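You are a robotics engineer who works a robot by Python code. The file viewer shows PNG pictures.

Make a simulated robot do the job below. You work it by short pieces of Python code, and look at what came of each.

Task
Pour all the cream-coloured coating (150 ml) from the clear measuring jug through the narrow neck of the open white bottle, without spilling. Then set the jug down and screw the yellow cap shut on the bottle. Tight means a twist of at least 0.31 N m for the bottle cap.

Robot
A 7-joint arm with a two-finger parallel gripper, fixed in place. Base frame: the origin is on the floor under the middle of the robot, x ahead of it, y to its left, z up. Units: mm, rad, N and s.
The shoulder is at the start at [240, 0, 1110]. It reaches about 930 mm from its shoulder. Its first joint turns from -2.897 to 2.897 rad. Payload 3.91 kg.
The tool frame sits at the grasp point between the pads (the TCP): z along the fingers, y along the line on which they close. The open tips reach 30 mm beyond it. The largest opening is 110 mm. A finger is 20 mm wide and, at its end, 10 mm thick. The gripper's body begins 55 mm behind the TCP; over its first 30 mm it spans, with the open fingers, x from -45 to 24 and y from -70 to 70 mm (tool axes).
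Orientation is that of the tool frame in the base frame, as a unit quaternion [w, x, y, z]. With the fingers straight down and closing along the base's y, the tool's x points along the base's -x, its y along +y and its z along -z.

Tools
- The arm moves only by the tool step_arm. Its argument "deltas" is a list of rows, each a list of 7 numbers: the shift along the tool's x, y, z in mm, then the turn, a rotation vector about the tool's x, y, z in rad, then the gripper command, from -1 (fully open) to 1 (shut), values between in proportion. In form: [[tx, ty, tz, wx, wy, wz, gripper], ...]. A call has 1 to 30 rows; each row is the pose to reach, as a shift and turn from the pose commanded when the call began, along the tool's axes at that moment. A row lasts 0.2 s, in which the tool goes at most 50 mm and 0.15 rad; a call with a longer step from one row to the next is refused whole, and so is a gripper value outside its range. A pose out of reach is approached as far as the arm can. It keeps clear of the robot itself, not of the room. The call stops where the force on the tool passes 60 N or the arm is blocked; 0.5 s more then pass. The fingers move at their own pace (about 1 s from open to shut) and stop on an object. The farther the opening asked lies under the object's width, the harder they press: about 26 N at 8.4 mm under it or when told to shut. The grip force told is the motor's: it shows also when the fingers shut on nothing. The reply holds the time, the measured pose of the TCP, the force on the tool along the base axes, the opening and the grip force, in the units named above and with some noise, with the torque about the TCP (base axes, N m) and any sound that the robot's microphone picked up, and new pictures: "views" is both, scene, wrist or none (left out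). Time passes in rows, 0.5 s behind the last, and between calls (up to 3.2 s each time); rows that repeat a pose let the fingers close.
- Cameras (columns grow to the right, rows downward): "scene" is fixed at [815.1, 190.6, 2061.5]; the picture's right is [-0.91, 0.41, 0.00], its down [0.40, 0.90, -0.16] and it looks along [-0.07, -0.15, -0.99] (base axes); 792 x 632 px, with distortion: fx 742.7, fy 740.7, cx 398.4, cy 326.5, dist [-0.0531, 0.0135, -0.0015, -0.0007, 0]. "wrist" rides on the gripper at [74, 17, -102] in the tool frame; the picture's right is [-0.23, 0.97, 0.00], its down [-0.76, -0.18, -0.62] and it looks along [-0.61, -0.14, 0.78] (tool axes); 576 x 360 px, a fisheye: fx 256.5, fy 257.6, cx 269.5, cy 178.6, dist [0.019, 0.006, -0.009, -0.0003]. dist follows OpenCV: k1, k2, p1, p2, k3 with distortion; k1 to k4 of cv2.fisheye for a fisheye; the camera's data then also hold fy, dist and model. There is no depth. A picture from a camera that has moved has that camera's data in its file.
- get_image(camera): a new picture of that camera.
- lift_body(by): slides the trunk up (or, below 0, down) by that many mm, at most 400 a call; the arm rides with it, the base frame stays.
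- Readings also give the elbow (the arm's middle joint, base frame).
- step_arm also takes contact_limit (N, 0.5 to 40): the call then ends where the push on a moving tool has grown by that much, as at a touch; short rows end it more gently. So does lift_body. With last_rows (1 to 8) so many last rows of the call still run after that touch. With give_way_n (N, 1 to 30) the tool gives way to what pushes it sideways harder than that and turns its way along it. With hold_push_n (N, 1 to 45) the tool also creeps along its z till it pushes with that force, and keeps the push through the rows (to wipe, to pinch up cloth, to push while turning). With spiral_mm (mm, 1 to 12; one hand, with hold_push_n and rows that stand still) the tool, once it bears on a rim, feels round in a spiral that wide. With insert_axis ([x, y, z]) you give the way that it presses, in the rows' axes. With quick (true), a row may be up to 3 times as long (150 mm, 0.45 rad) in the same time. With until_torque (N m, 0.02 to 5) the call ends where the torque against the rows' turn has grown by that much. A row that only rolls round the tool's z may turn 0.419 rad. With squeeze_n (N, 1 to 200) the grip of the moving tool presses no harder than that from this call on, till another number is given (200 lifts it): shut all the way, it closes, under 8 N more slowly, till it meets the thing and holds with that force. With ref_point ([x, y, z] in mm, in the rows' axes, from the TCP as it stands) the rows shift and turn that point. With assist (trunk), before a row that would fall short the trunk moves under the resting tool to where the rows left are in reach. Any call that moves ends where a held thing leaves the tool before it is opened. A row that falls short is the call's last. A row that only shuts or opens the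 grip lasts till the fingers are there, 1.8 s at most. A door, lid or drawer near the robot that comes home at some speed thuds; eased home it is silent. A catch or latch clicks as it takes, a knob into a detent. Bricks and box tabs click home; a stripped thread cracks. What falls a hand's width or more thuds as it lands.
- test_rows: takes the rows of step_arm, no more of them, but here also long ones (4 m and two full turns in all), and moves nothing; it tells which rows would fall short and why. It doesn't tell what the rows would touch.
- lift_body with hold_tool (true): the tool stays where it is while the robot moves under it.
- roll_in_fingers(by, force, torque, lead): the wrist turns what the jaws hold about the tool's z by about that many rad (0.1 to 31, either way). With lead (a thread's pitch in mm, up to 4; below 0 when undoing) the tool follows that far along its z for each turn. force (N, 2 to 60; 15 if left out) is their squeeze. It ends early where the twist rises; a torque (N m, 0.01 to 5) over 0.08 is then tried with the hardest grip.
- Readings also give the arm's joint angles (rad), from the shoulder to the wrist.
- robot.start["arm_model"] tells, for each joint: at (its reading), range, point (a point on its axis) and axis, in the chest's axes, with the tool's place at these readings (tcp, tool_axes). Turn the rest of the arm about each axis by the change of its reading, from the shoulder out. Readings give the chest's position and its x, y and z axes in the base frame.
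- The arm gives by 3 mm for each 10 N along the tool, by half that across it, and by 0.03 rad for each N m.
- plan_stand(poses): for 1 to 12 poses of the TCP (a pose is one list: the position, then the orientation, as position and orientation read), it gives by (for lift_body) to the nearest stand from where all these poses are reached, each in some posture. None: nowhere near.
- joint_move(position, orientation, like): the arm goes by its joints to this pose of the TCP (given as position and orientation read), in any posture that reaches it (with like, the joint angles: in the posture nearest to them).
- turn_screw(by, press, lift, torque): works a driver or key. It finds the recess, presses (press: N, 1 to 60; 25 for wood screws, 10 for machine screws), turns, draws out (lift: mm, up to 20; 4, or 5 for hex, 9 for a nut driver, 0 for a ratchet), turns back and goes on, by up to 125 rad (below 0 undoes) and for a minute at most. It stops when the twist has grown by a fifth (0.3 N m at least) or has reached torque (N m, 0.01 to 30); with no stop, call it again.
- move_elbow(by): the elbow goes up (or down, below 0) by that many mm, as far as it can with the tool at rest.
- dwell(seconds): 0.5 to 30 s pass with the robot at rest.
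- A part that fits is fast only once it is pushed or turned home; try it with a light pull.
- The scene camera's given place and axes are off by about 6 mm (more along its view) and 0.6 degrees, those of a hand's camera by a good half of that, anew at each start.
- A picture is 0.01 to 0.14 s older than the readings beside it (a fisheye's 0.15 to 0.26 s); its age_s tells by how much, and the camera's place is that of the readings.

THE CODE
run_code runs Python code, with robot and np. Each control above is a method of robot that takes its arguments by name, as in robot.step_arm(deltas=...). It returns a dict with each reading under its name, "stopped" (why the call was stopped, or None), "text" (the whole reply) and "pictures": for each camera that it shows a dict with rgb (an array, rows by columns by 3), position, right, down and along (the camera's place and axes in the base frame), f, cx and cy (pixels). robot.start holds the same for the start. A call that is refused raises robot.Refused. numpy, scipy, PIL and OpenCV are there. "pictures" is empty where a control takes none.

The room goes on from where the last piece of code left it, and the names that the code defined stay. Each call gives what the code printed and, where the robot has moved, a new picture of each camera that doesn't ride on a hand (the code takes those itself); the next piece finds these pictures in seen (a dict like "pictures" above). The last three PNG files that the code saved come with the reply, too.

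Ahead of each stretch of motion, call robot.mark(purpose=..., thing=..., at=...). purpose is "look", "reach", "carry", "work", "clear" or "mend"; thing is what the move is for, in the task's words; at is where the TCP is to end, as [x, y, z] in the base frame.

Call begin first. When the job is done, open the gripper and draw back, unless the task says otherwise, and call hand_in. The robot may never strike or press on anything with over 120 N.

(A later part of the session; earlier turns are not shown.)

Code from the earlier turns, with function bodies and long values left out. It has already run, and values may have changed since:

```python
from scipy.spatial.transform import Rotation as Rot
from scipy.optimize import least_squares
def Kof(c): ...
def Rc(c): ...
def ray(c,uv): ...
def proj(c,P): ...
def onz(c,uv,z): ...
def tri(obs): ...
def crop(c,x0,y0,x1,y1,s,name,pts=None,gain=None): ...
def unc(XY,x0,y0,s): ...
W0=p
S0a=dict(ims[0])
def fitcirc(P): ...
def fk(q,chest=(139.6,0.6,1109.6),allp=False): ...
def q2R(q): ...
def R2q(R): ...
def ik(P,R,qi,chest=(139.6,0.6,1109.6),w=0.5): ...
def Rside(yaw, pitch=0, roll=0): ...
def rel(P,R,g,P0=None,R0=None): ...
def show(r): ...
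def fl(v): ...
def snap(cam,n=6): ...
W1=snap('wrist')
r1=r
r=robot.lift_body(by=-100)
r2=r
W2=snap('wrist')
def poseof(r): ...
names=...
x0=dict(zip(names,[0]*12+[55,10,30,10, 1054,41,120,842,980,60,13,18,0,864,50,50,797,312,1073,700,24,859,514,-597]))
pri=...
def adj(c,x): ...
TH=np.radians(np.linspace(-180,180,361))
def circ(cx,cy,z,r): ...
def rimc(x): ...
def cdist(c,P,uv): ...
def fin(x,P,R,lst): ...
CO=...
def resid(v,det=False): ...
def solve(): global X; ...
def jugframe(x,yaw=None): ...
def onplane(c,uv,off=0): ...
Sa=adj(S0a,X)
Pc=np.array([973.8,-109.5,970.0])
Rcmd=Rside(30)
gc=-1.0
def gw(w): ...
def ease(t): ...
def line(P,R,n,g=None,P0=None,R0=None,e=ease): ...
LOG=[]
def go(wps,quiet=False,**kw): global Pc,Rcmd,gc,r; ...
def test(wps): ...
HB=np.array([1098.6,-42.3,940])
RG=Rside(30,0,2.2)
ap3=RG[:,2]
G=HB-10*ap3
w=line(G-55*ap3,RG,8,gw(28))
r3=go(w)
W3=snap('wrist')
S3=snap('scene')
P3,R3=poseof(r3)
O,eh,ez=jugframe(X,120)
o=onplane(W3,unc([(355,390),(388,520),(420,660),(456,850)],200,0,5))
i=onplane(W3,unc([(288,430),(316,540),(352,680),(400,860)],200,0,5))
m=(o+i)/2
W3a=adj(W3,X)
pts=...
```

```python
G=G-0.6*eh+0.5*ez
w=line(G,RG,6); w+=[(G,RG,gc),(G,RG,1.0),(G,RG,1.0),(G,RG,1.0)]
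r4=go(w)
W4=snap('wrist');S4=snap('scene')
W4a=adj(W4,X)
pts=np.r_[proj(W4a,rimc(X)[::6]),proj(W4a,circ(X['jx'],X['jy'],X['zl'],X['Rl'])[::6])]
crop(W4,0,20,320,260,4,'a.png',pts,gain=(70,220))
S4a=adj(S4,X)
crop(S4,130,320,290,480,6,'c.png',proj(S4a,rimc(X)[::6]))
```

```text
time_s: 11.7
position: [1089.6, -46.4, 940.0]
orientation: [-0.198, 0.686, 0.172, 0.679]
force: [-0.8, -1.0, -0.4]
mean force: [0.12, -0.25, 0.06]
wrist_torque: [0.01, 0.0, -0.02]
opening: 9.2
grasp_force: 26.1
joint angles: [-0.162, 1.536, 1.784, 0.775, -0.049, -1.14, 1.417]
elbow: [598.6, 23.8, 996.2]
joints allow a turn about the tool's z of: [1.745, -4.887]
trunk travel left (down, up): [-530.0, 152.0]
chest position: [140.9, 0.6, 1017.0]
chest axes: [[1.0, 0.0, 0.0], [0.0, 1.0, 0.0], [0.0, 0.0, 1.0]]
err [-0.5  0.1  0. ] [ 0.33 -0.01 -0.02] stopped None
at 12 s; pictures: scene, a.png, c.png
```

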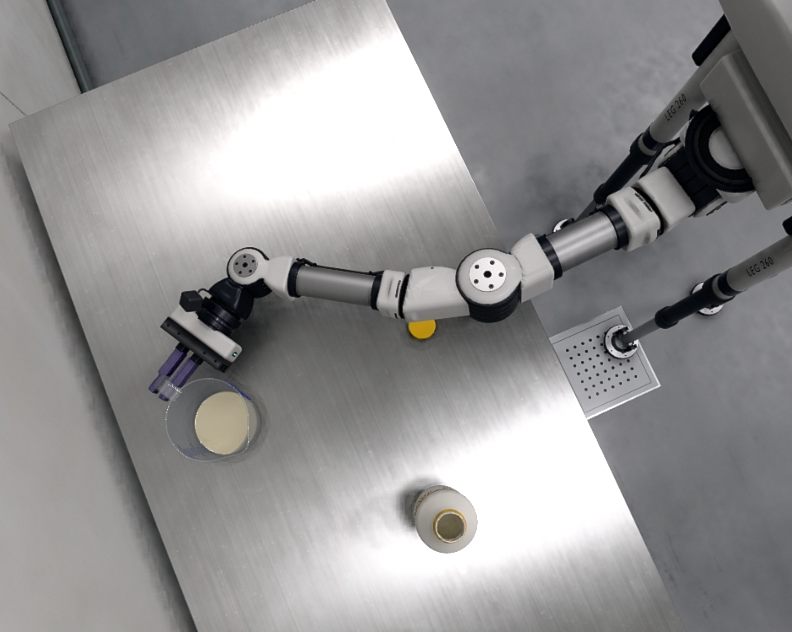

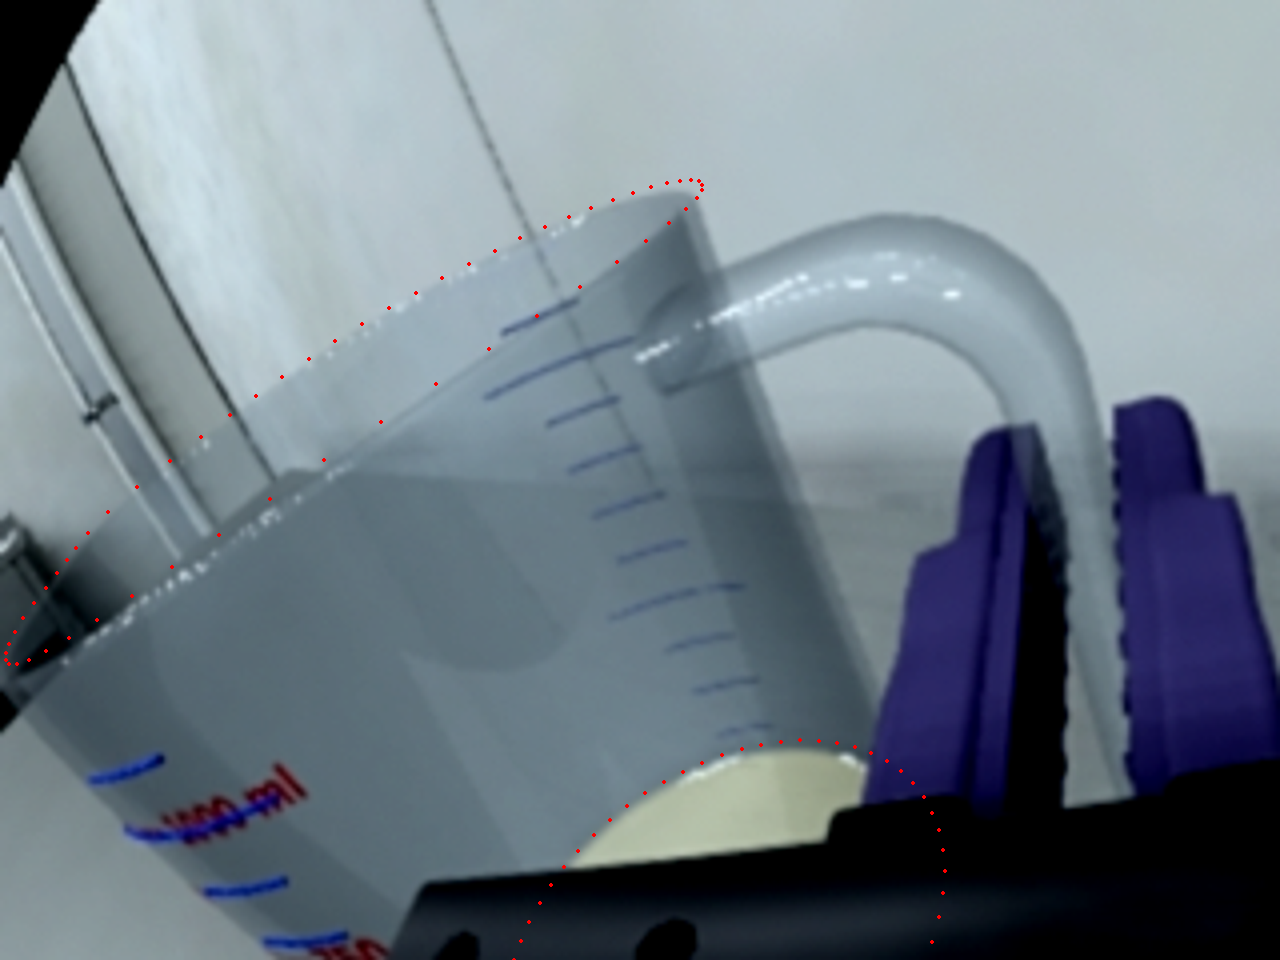

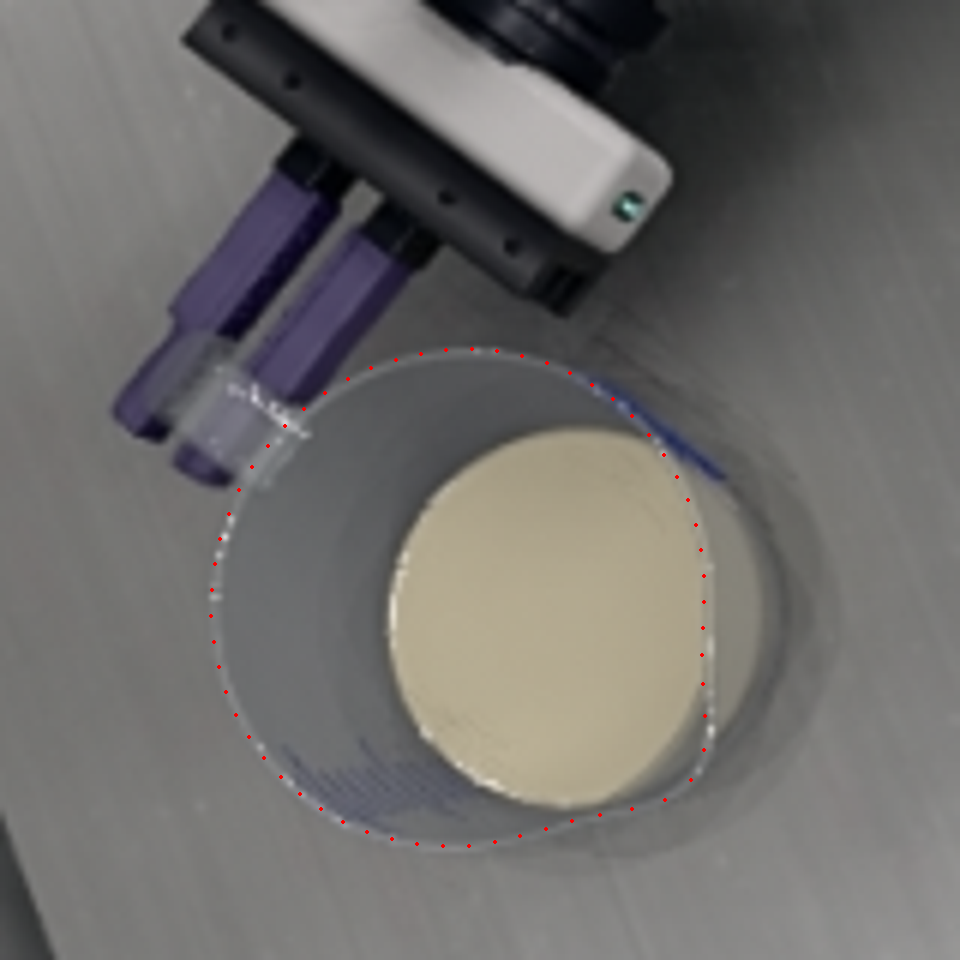

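```python
def bot(c,z,rad): return proj(adj(c,X),circ(X['bx'],X['by'],z,rad)[::8])
crop(W1,0,190,100,320,8,'a.png',bot(W1,X['zt'],42))
crop(W2,0,170,70,290,8,'b.png',bot(W2,X['zt'],42))
crop(W0,410,115,500,210,11,'c.png',np.r_[bot(W0,X['zt'],42),bot(W0,X['bz'],20)])
```

```text
at 12 s; pictures: a.png, b.png, c.png
```

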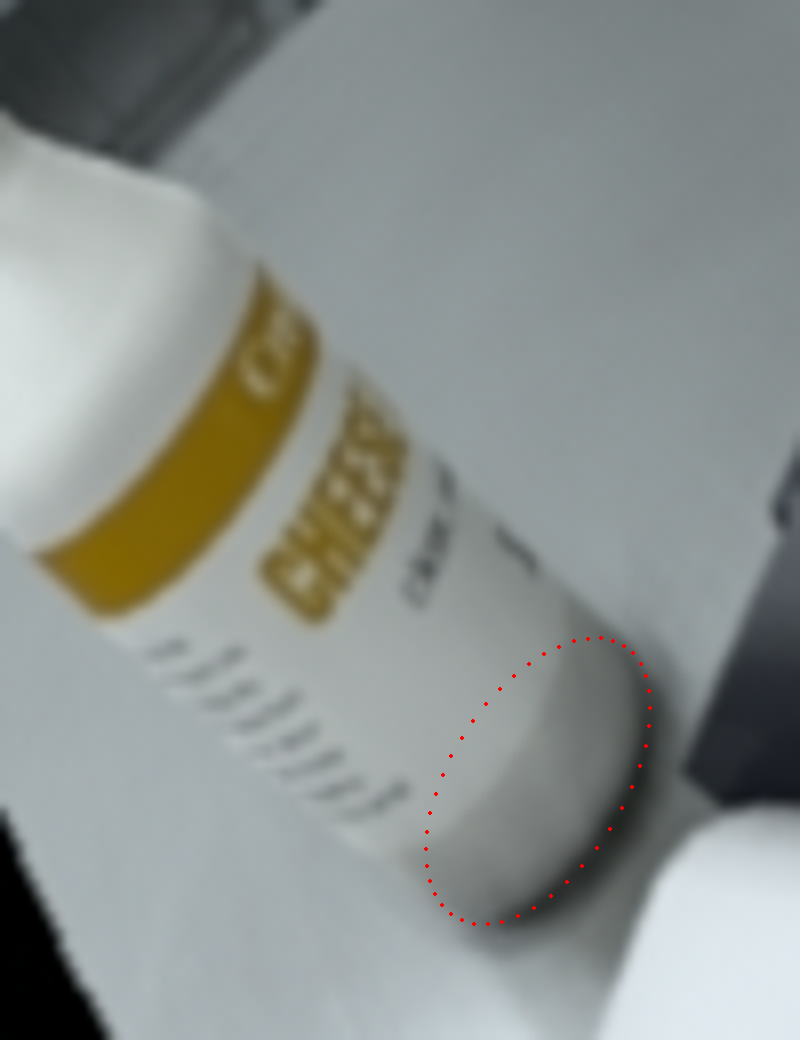

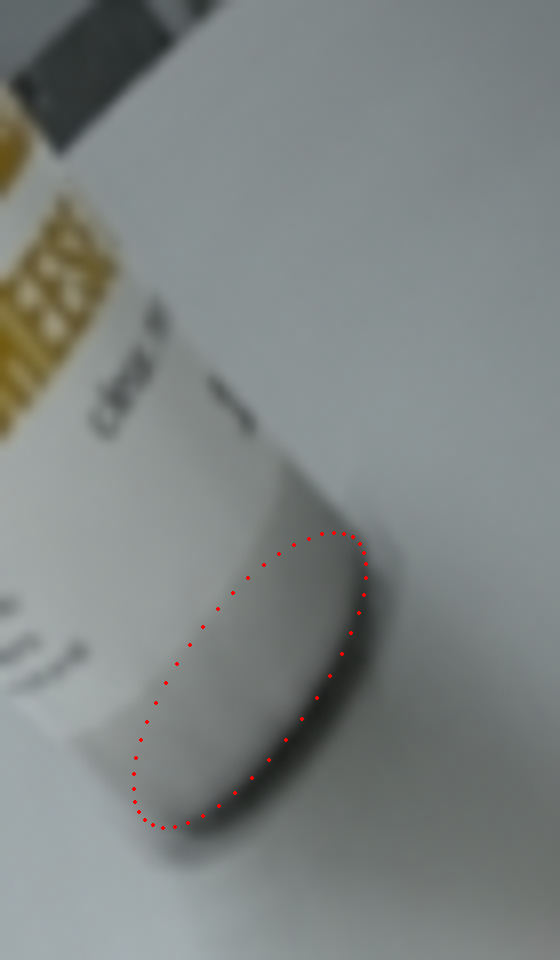

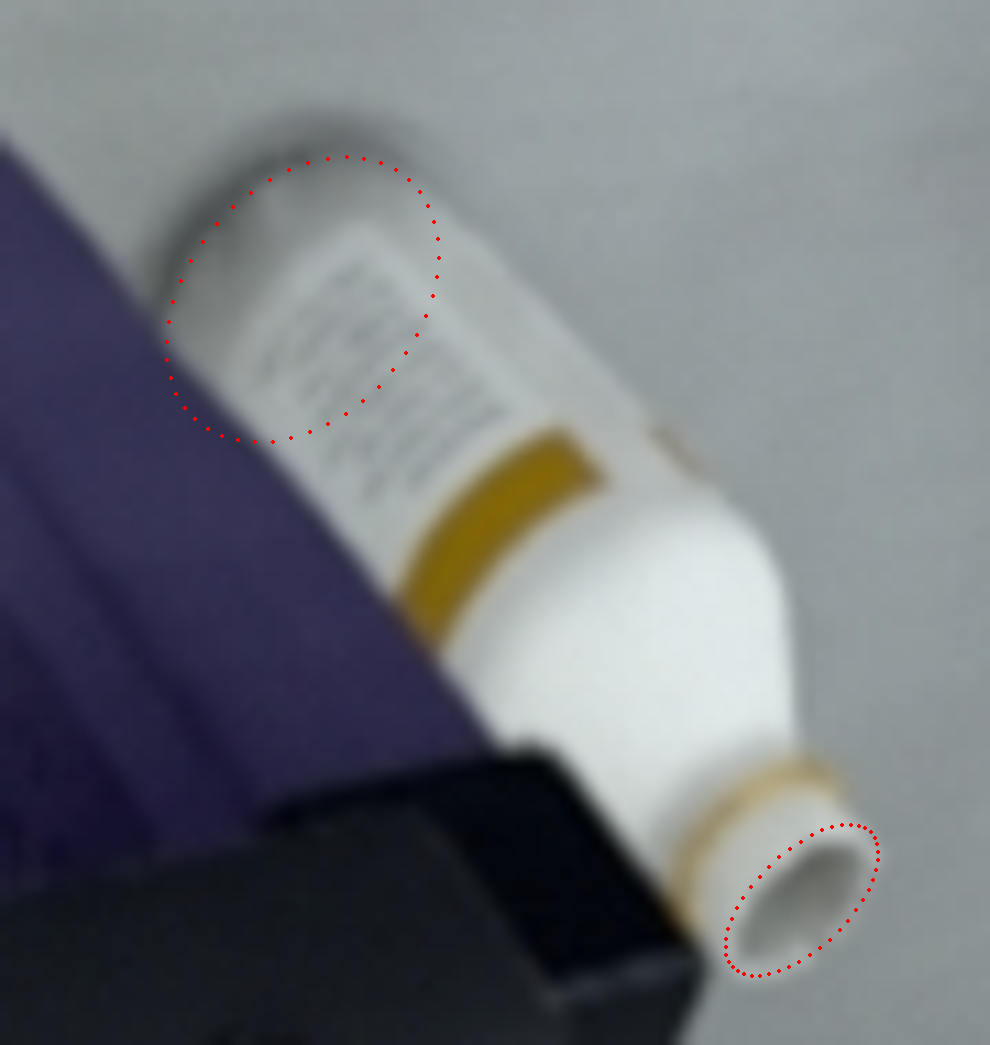

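```python
names+=['Rbb']; x0['Rbb']=43; pri['Rbb']=(42.5,1.0)
bb=lambda x:circ(x['bx'],x['by'],x['zt']+1,x['Rbb'])
CO+=[('bbW1',W1,bb,unc([(652,720),(632,795),(590,857),(540,903),(500,920)],0,190,8),1.0),
     ('bbW2',W2,bb,unc([(366,590),(340,660),(300,722),(250,780),(200,818)],0,170,8),1.0),
     ('bbW0',W0,bb,unc([(175,275),(215,212),(270,170),(330,152)],410,115,11),1.0),
     ('rimW3',W3,rimc,unc([(545,99),(465,128),(410,153),(365,178),(300,214),(370,240),(315,273),(258,301),(150,358),(625,75),(70,388)],40,30,4),.8),
     ('liqW3',W3,lambda x:circ(x['jx'],x['jy'],x['zl'],x['Rl']),unc([(620,572),(545,608),(480,660),(440,715),(422,770)],40,30,4),.8)]
solve()
# jug in own frame: origin at lip, a = pour direction
def V_at(th,crest=0):
    # volume (ml) under the level of the lip, cone r 49.3..58.3, H 140, lip at 71
    h=np.linspace(0.25,139.75,280); rr=49.3+9*h/140; t=np.radians(th)
    lvl=min(-71*np.sin(t)+140*np.cos(t),1e9)
    if crest: lvl=max(lvl,-(49.3+9*(140-crest)/140)*np.sin(t)+(140-crest)*np.cos(t))
    a=np.clip((h*np.cos(t)-lvl)/np.sin(t)/rr,-1,1)
    return float((rr**2*(np.arccos(a)-a*np.sqrt(1-a*a))).sum()*.5/1000)
for th in (55,60,62,64,66,68,70,72,75,78,81,84,87): print(th,round(V_at(th)),round(V_at(th,40)))
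```

```text
wtx=-2.17±0.5, wty=1.42±0.6, wtz=1.11±0.8, wrx=-0.11±0.1, wry=0.28±0.1, wrz=-0.29±0.1, stx=0.14±2.6, sty=-0.18±2.6, stz=0.02±3.2, srx=0.16±0.1, sry=-0.04±0.1, srz=-0.12±0.2, fg=56.38±0.3, fw=9.69±0.2, fz=30.05±0.6, ft=8.89±0.6, jx=1050.42±0.8, jy=40.21±0.5, jyaw=118.96±0.8, zt=850.60±1.4, zr=994.96±0.4, Rr=59.18±0.2, sa=12.76±0.6, sw=16.31±1.3, sd=-0.14±0.8, zl=874.09±0.5, Rl=50.08±0.2, Rb=50.71±1.0, bx=794.91±1.3, by=309.26±1.6, bz=1077.92±2.2, cx=699.30±1.1, cy=21.90±1.3, cz=864.63±2.7, tx=514.00±200.0, ty=-597.00±200.0, Rbb=42.47±0.9
finS1 [ 0.7 -0.9 -0.1 -0.6  0.9 -0.9  0.4 -0.7]
finS2 [-0.1  0.4 -1.   0.7 -0.   0.7 -0.1  0.7]
finW [-0.5  0.  -0.2  0.6  0.4 -0.5  0.1 -0.2]
mS [0.  0.1]
mW [-0.4  0.2]
cS [-0.2 -0.2]
cW [ 0.5 -0.3]
rimW2 [-0.1  0.2 -0.3 -0.2  0.7  0.1 -0.7 -0.8  0.4  0.  -0.6 -0.7 -2.2  0.1 -0.1  0.4  0.2]
rimW1 [-0.1  0.9 -0.1 -0.6 -0.9  0.4  2.   1.  -0.8 -0.5 -0.8 -0.7  0.1]
rimS [-0.1  0.2 -0.2  0.2  0.   0.4  0.2 -0.3 -0.7  0.4 -0.3  0.6  0.   0.8  0.4  0.7 -0.2 -0.1  0.3 -0.2 -0.1 -0.4]
liqW2 [-0.9 -0.4  0.1  0.7  0.6 -0.5  0.9  0.2 -0.7 -0.4  0.1 -0.   0.1]
liqW1 [-0.2  0.3 -0.  -0.4 -1.  -1.9]
liqS [-0.1  0.2 -0.6 -0.4  0.6  1.2  0.4  0.2 -0.6  0.4]
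baseW2 [-0.3  0.4  0.7  0.1 -0.6 -0.7  0.4]
bbW1 [ 0.1  0.3 -0.  -0.1 -0.2]
bbW2 [ 0.   0.1 -0.1 -0.  -0. ]
bbW0 [-0.   0.1 -0.  -0.2]
rimW3 [-0.3  0.4  0.4 -0.4 -0.5  0.7  1.5  0.4 -0.3  0.2 -0.9]
liqW3 [-0.6 -0.4  0.1  0.3  0.7]
pri [-0.9  0.6  0.3 -0.4  0.9 -1.   0.  -0.   0.   0.4 -0.1 -0.3  1.5 -0.8  0.1 -1.1 -0.  -0. ]
55 354 354
60 245 245
62 205 205
64 169 169
66 136 136
68 105 105
70 78 83
72 54 68
75 25 47
78 7 30
81 0 15
84 0 4
87 0 0
at 12 s; pictures: none, as the robot has not moved
```

```python
P4,R4=poseof(r4)
PB=np.array([X['bx'],X['by'],X['bz']])
def bez(pts,n,e=ease):
    pts=np.array(pts,float); out=[]
    for k in range(1,n+1):
        t=e(k/n); p=pts.copy()
        while len(p)>1: p=p[:-1]*(1-t)+p[1:]*t
        out.append(p[0])
    return out
Pl=G+[-25,30,100]
w=[(p,RG,1.0) for p in bez([G,G+[0,0,55],Pl],9)]+[(Pl,RG,1.0)]*2
test(w)
robot.mark(purpose='carry',thing='clear measuring jug to the neck of the white bottle',at=[870,185,1190])
r5=go(w)
W5=snap('wrist');S5=snap('scene');P5,R5=poseof(r5)
rimT=(rimc(X)-P4)@R4
crop(W5,0,20,320,260,4,'a.png',proj(adj(W5,X),P5+rimT[::6]@R5.T),gain=(70,220))
crop(S5,130,340,290,520,6,'c.png',proj(adj(S5,X),P5+rimT[::6]@R5.T))
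```

```text
test: every row is in reach
time_s: 14.0
position: [1064.8, -15.9, 1039.6]
orientation: [-0.197, 0.687, 0.169, 0.679]
force: [-0.7, -0.4, -2.7]
mean force: [0.49, -0.67, -3.14]
wrist_torque: [-0.28, -0.1, -0.03]
opening: 9.3
grasp_force: 25.7
joint angles: [-0.339, 1.688, 1.707, 1.052, -0.148, -1.223, 1.545]
elbow: [593.3, 84.7, 1055.7]
joints allow a turn about the tool's z of: [1.745, -5.236]
trunk travel left (down, up): [-530.0, 152.0]
chest position: [140.2, 0.1, 1019.2]
chest axes: [[1.0, 0.0, -0.0004], [0.0, 1.0, -0.0001], [0.0004, 0.0001, 1.0]]
err [-0.3  0.6 -0.4] [-0.   -0.04  0.16] stopped None
at 14 s; pictures: scene, a.png, c.png
```

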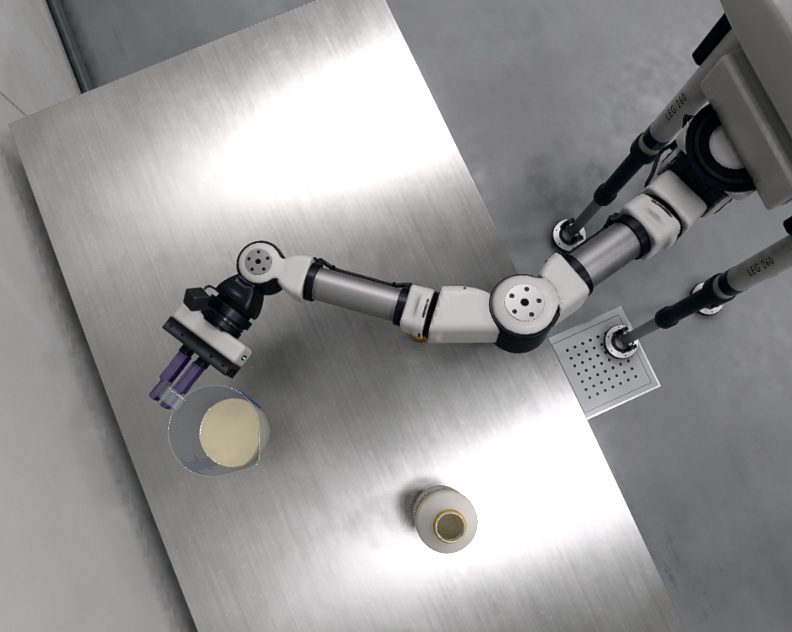

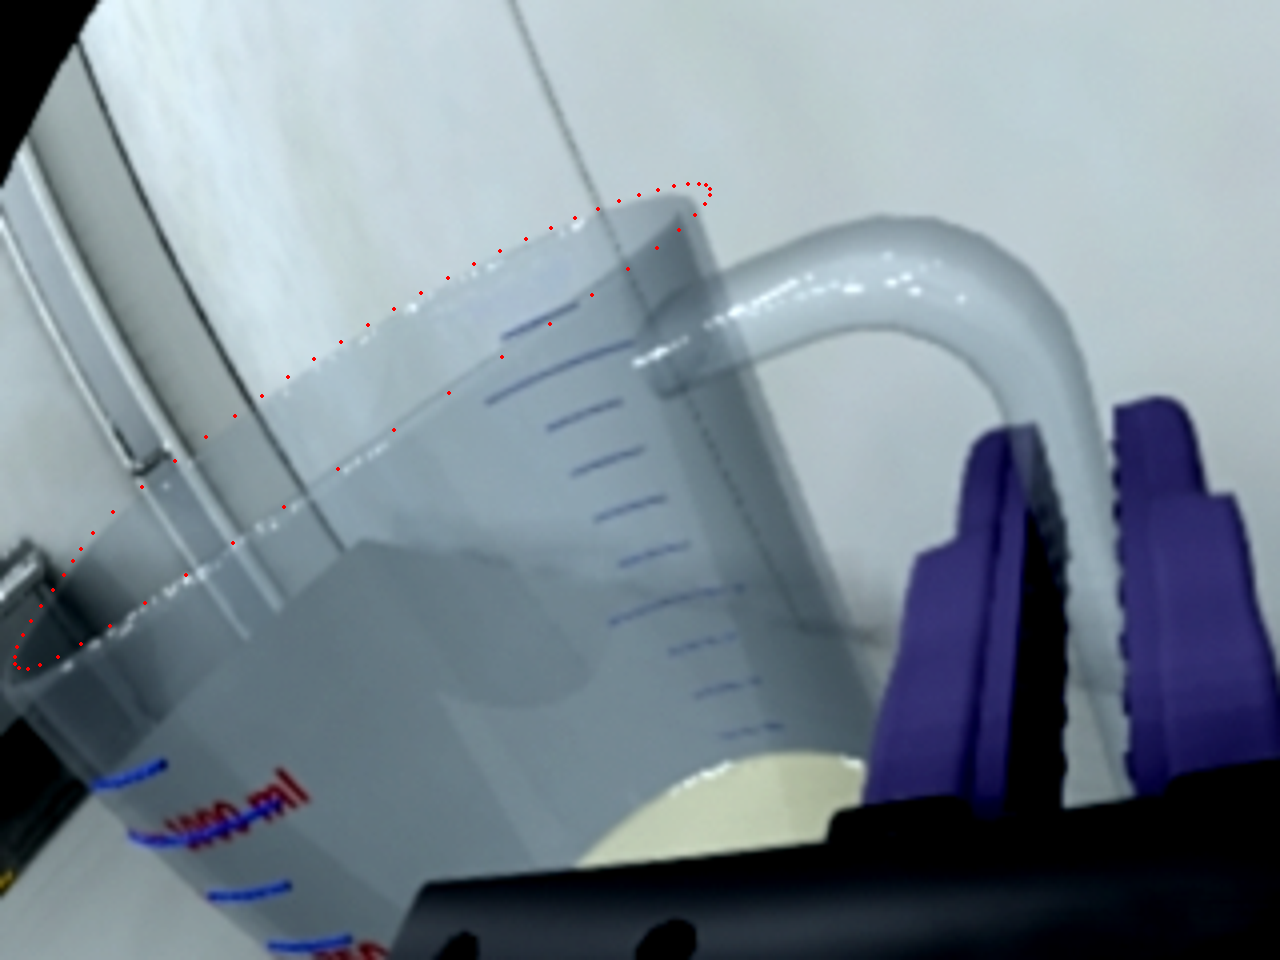

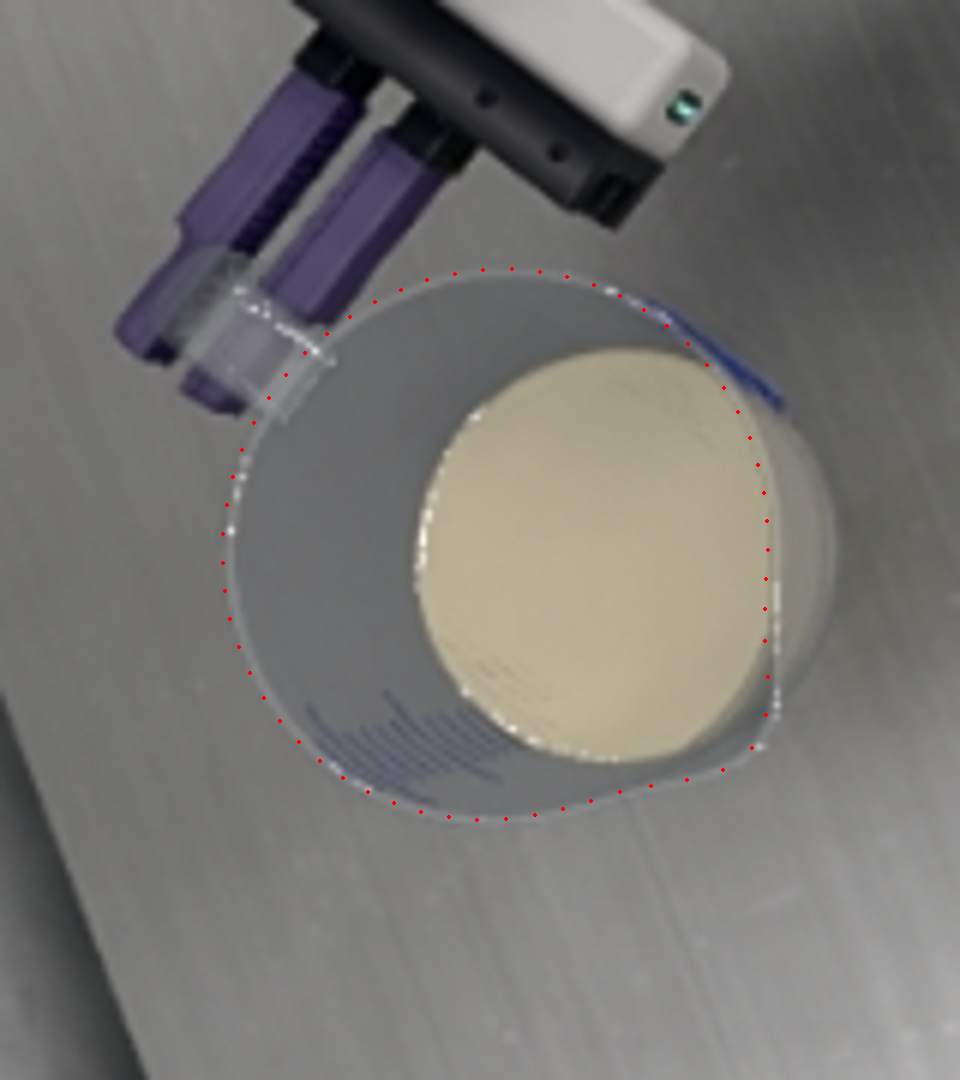

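```python
print([ (poseof(a)[1].T@(b['position']-poseof(a)[0])).round(1) for a,b in ((r1,W1),(r2,W2),(r3,W3),(r4,W4),(r5,W5))])
# jug frame: origin rim centre, x toward spout, z up
def rimJ():
    g=np.exp(-(np.degrees(TH)/X['sw'])**2); r=X['Rr']+X['sa']*g
    return np.c_[r*np.cos(TH),r*np.sin(TH),0*TH]
RJ0=R4.T@Rot.from_euler('z',X['jyaw'],degrees=True).as_matrix(); PJ0=R4.T@(np.array([X['jx'],X['jy'],X['zr']])-P4)
def jugT(v): return PJ0+v[:3], Rot.from_rotvec(np.radians(v[3:6])).as_matrix()@RJ0
def jw(v,P,R,pts):
    pj,rj=jugT(v); return P+(pj+pts@rj.T)@R.T
liqJ=circ(0,0,X['zl']-X['zr'],X['Rl'])
JO=[(W5,P5,R5,rimJ(),unc([(578,224),(477,271),(411,308),(680,196),(697,205),(375,450),(345,468),(265,528),(188,580),(120,630),(68,664),(500,359),(8,682),(40,598)],0,20,4),1.0),
    (S5,P5,R5,rimJ(),unc([(610,290),(665,315),(510,270),(400,291),(240,475),(230,530),(245,660),(332,766),(480,819),(620,793),(700,776),(761,746),(777,705),(776,600),(765,465)],130,340,6),.5),
    (S5,P5,R5,liqJ,unc([(477,415),(427,515),(421,560),(465,690),(512,729),(600,759),(625,349),(832,545)],130,340,6),.7),
    (W5,P5,R5,liqJ,unc([(710,772),(790,753),(855,764),(620,828)],0,20,4),1.5)]
def jres(v): return np.r_[np.concatenate([cdist(adj(c,X),jw(v,P,R,pts),uv)/s for c,P,R,pts,uv,s in JO]),v[:3]/3,v[3:]/2]
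s=least_squares(jres,np.zeros(6),loss='soft_l1',f_scale=2); VJ=s.x; print(VJ,s.fun.round(1))
PJ,RJ=jugT(VJ); LIP=PJ+RJ@[X['Rr']+X['sa'],0,0]; print('lip in tool',LIP,'before',PJ0+RJ0@[X['Rr']+X['sa'],0,0]); print(RJ)
def pourpose(th,du,dz,yaw=120,dv=0):
    Rj=Rot.from_euler('z',yaw,degrees=True).as_matrix()@Rot.from_euler('y',th,degrees=True).as_matrix()
    a=np.radians(yaw); L=PB+du*np.array([np.cos(a),np.sin(a),0])+dv*np.array([-np.sin(a),np.cos(a),0])+[0,0,dz]
    R=Rj@RJ.T
    return L-R@LIP,R
for th in (50,65,85,100,115): print(th,pourpose(th,-6,14)[0])
```

```text
[array([  73.7,   17.9, -101.3]), array([  74.6,   17.7, -102.7]), array([  75.2,   16.9, -101.1]), array([  73.5,   16.3, -102.6]), array([  74.2,   15.8, -102.4])]
[-0.851 -1.153 -1.002  0.822 -0.314 -0.233] [-0.1 -0.2 -0.4 -0.7 -1.1  0.2 -0.4  0.4 -0.1  0.5  0.8 -0.7  1.4  2.2 -0.7  0.8 -0.3  0.6  0.6  0.6  2.4  0.7  0.1 -0.1 -0.1 -0.1 -0.3  0.8 -0.4  0.1 -0.2
  0.1  0.7  0.2 -0.1 -0.6  0.  -0.5 -0.6 -1.4 -0.8 -0.3 -0.4 -0.3  0.4 -0.2 -0.1]
lip in tool [  47.433 -169.586    9.595] before [  48.583 -168.427   11.643]
[[-0.042  0.005  0.999]
 [-0.999 -0.01  -0.042]
 [ 0.009 -1.     0.005]]
50 [ 865.933  170.716 1185.151]
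65 [ 851.321  196.026 1220.666]
85 [ 825.677  240.442 1254.035]
100 [ 803.522  278.816 1266.365]
115 [ 780.526  318.646 1266.806]
at 14 s; pictures: none, as the robot has not moved
```

```python
L0=Pc+Rcmd@LIP
Pt,Rt=pourpose(52,-18,26); L1=Pt+Rt@LIP
n=17
Ls=bez([L0,L0+[-25,25,40],L1+[45,-60,22],L1],n)
rv=Rot.from_matrix(Rcmd.T@Rt).as_rotvec()
w=[]
for k,L in enumerate(Ls):
    R=Rcmd@Rot.from_rotvec(rv*ease((k+1)/n)).as_matrix(); w.append((L-R@LIP,R,1.0))
w+=[w[-1]]*2
print(L0,L1,max(np.linalg.norm(a[0]-b[0]) for a,b in zip(w,w[1:])))
full=w[:17:2]+[pourpose(t,-6,14)+(1.0,) for t in (60,70,80,90,100,110,118)]
t=robot.test_rows(deltas=[rel(*a) for a in full]); print(t['text'])
if 'every row' in t['text']:
    r6=go(w)
    W6=snap('wrist');S6=snap('scene');P6,R6=poseof(r6)
    crop(W6,0,0,576,360,2,'a.png')
    crop(S6,340,420,500,570,7,'c.png',np.r_[proj(adj(S6,X),jw(VJ,P6,R6,rimJ()[::6])),proj(adj(S6,X),circ(*PB,17.5)[::15])])
```

```text
[ 989.562  133.447 1093.908] [ 803.908  293.669 1103.916] 32.12049967302781
every row is in reach
time_s: 17.9
position: [870.9, 163.3, 1202.1]
orientation: [0.116, 0.542, 0.455, 0.697]
force: [-0.4, 0.2, -2.8]
mean force: [-0.16, 0.43, -2.68]
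wrist_torque: [-0.07, -0.03, 0.01]
opening: 9.3
grasp_force: 25.9
joint angles: [-1.04, 1.693, 1.169, 1.831, -0.297, -1.401, 1.063]
elbow: [445.9, 290.2, 1071.4]
joints allow a turn about the tool's z of: [2.269, -6.283]
trunk travel left (down, up): [-530.0, 152.0]
chest position: [139.7, 0.2, 1014.3]
chest axes: [[1.0, 0.0, -0.0003], [0.0, 1.0, 0.0], [0.0003, 0.0, 1.0]]
err [ 0.6  0.1 -0.2] [-0.11  0.11  0.12] stopped None
at 18 s; pictures: scene, a.png, c.png
```

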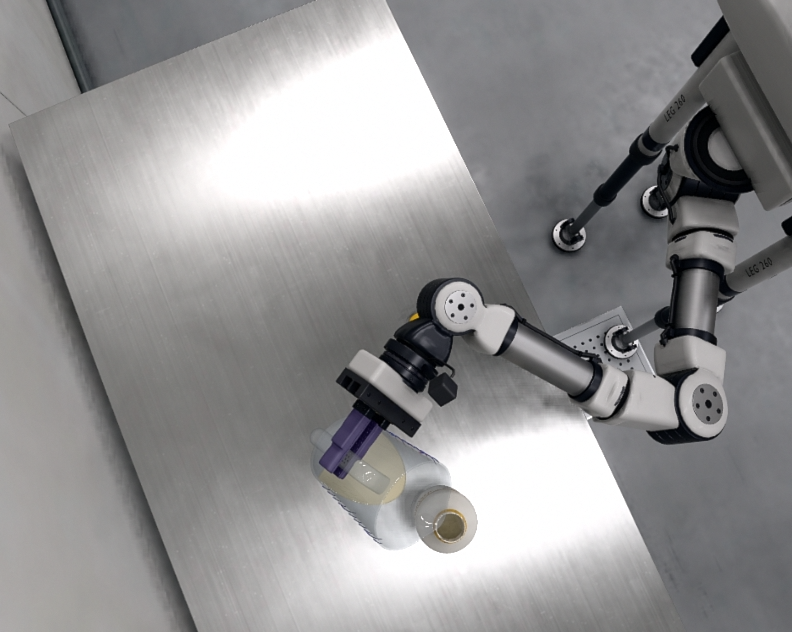

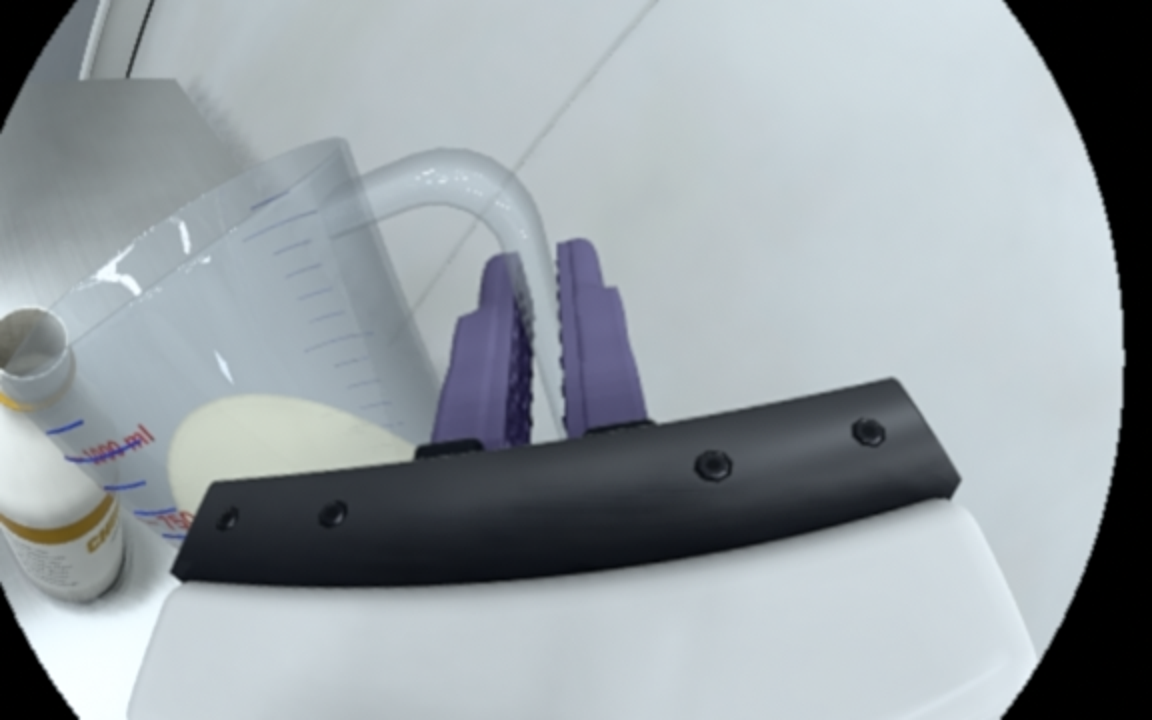

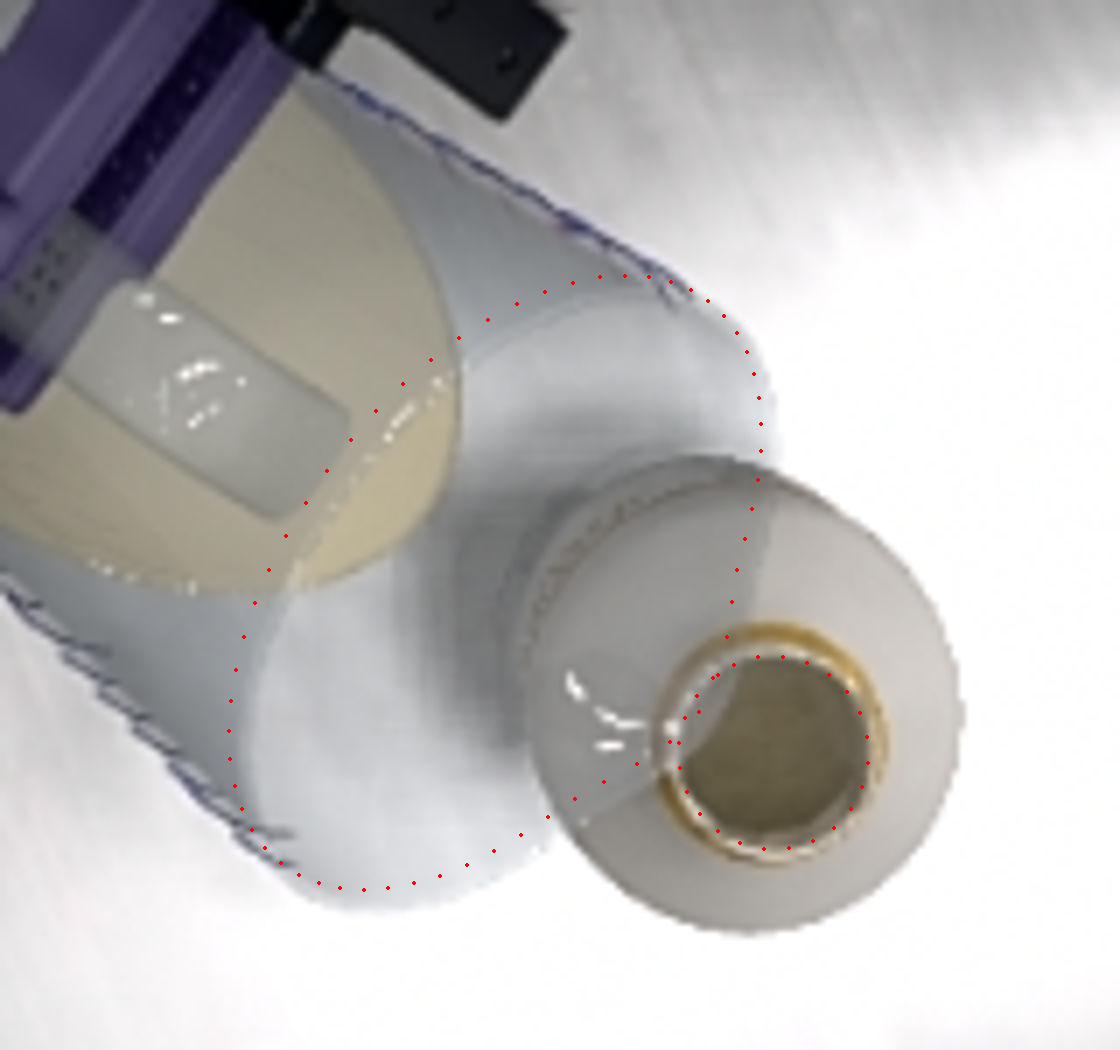

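```python
W6a=adj(W6,X)
crop(W6,0,130,90,230,11,'a.png',np.r_[proj(W6a,jw(VJ,P6,R6,rimJ()[::4])),proj(W6a,circ(*PB,17.5)[::15]),proj(W6a,circ(*PB,20)[::15])],gain=(60,240))
crop(W6,0,50,200,200,6,'b.png',proj(W6a,jw(VJ,P6,R6,rimJ()[::6])),gain=(110,240))
fg=X['fg']-55+4.65
crop(S6,305,395,405,495,11,'c.png',proj(adj(S6,X),[P6+R6@np.array([sx*X['fw'],sy*(fg+o*X['ft']),30]) for sx in(1,-1) for sy in (1,-1) for o in (0,1)]))
```

```text
at 18 s; pictures: a.png, b.png, c.png
```

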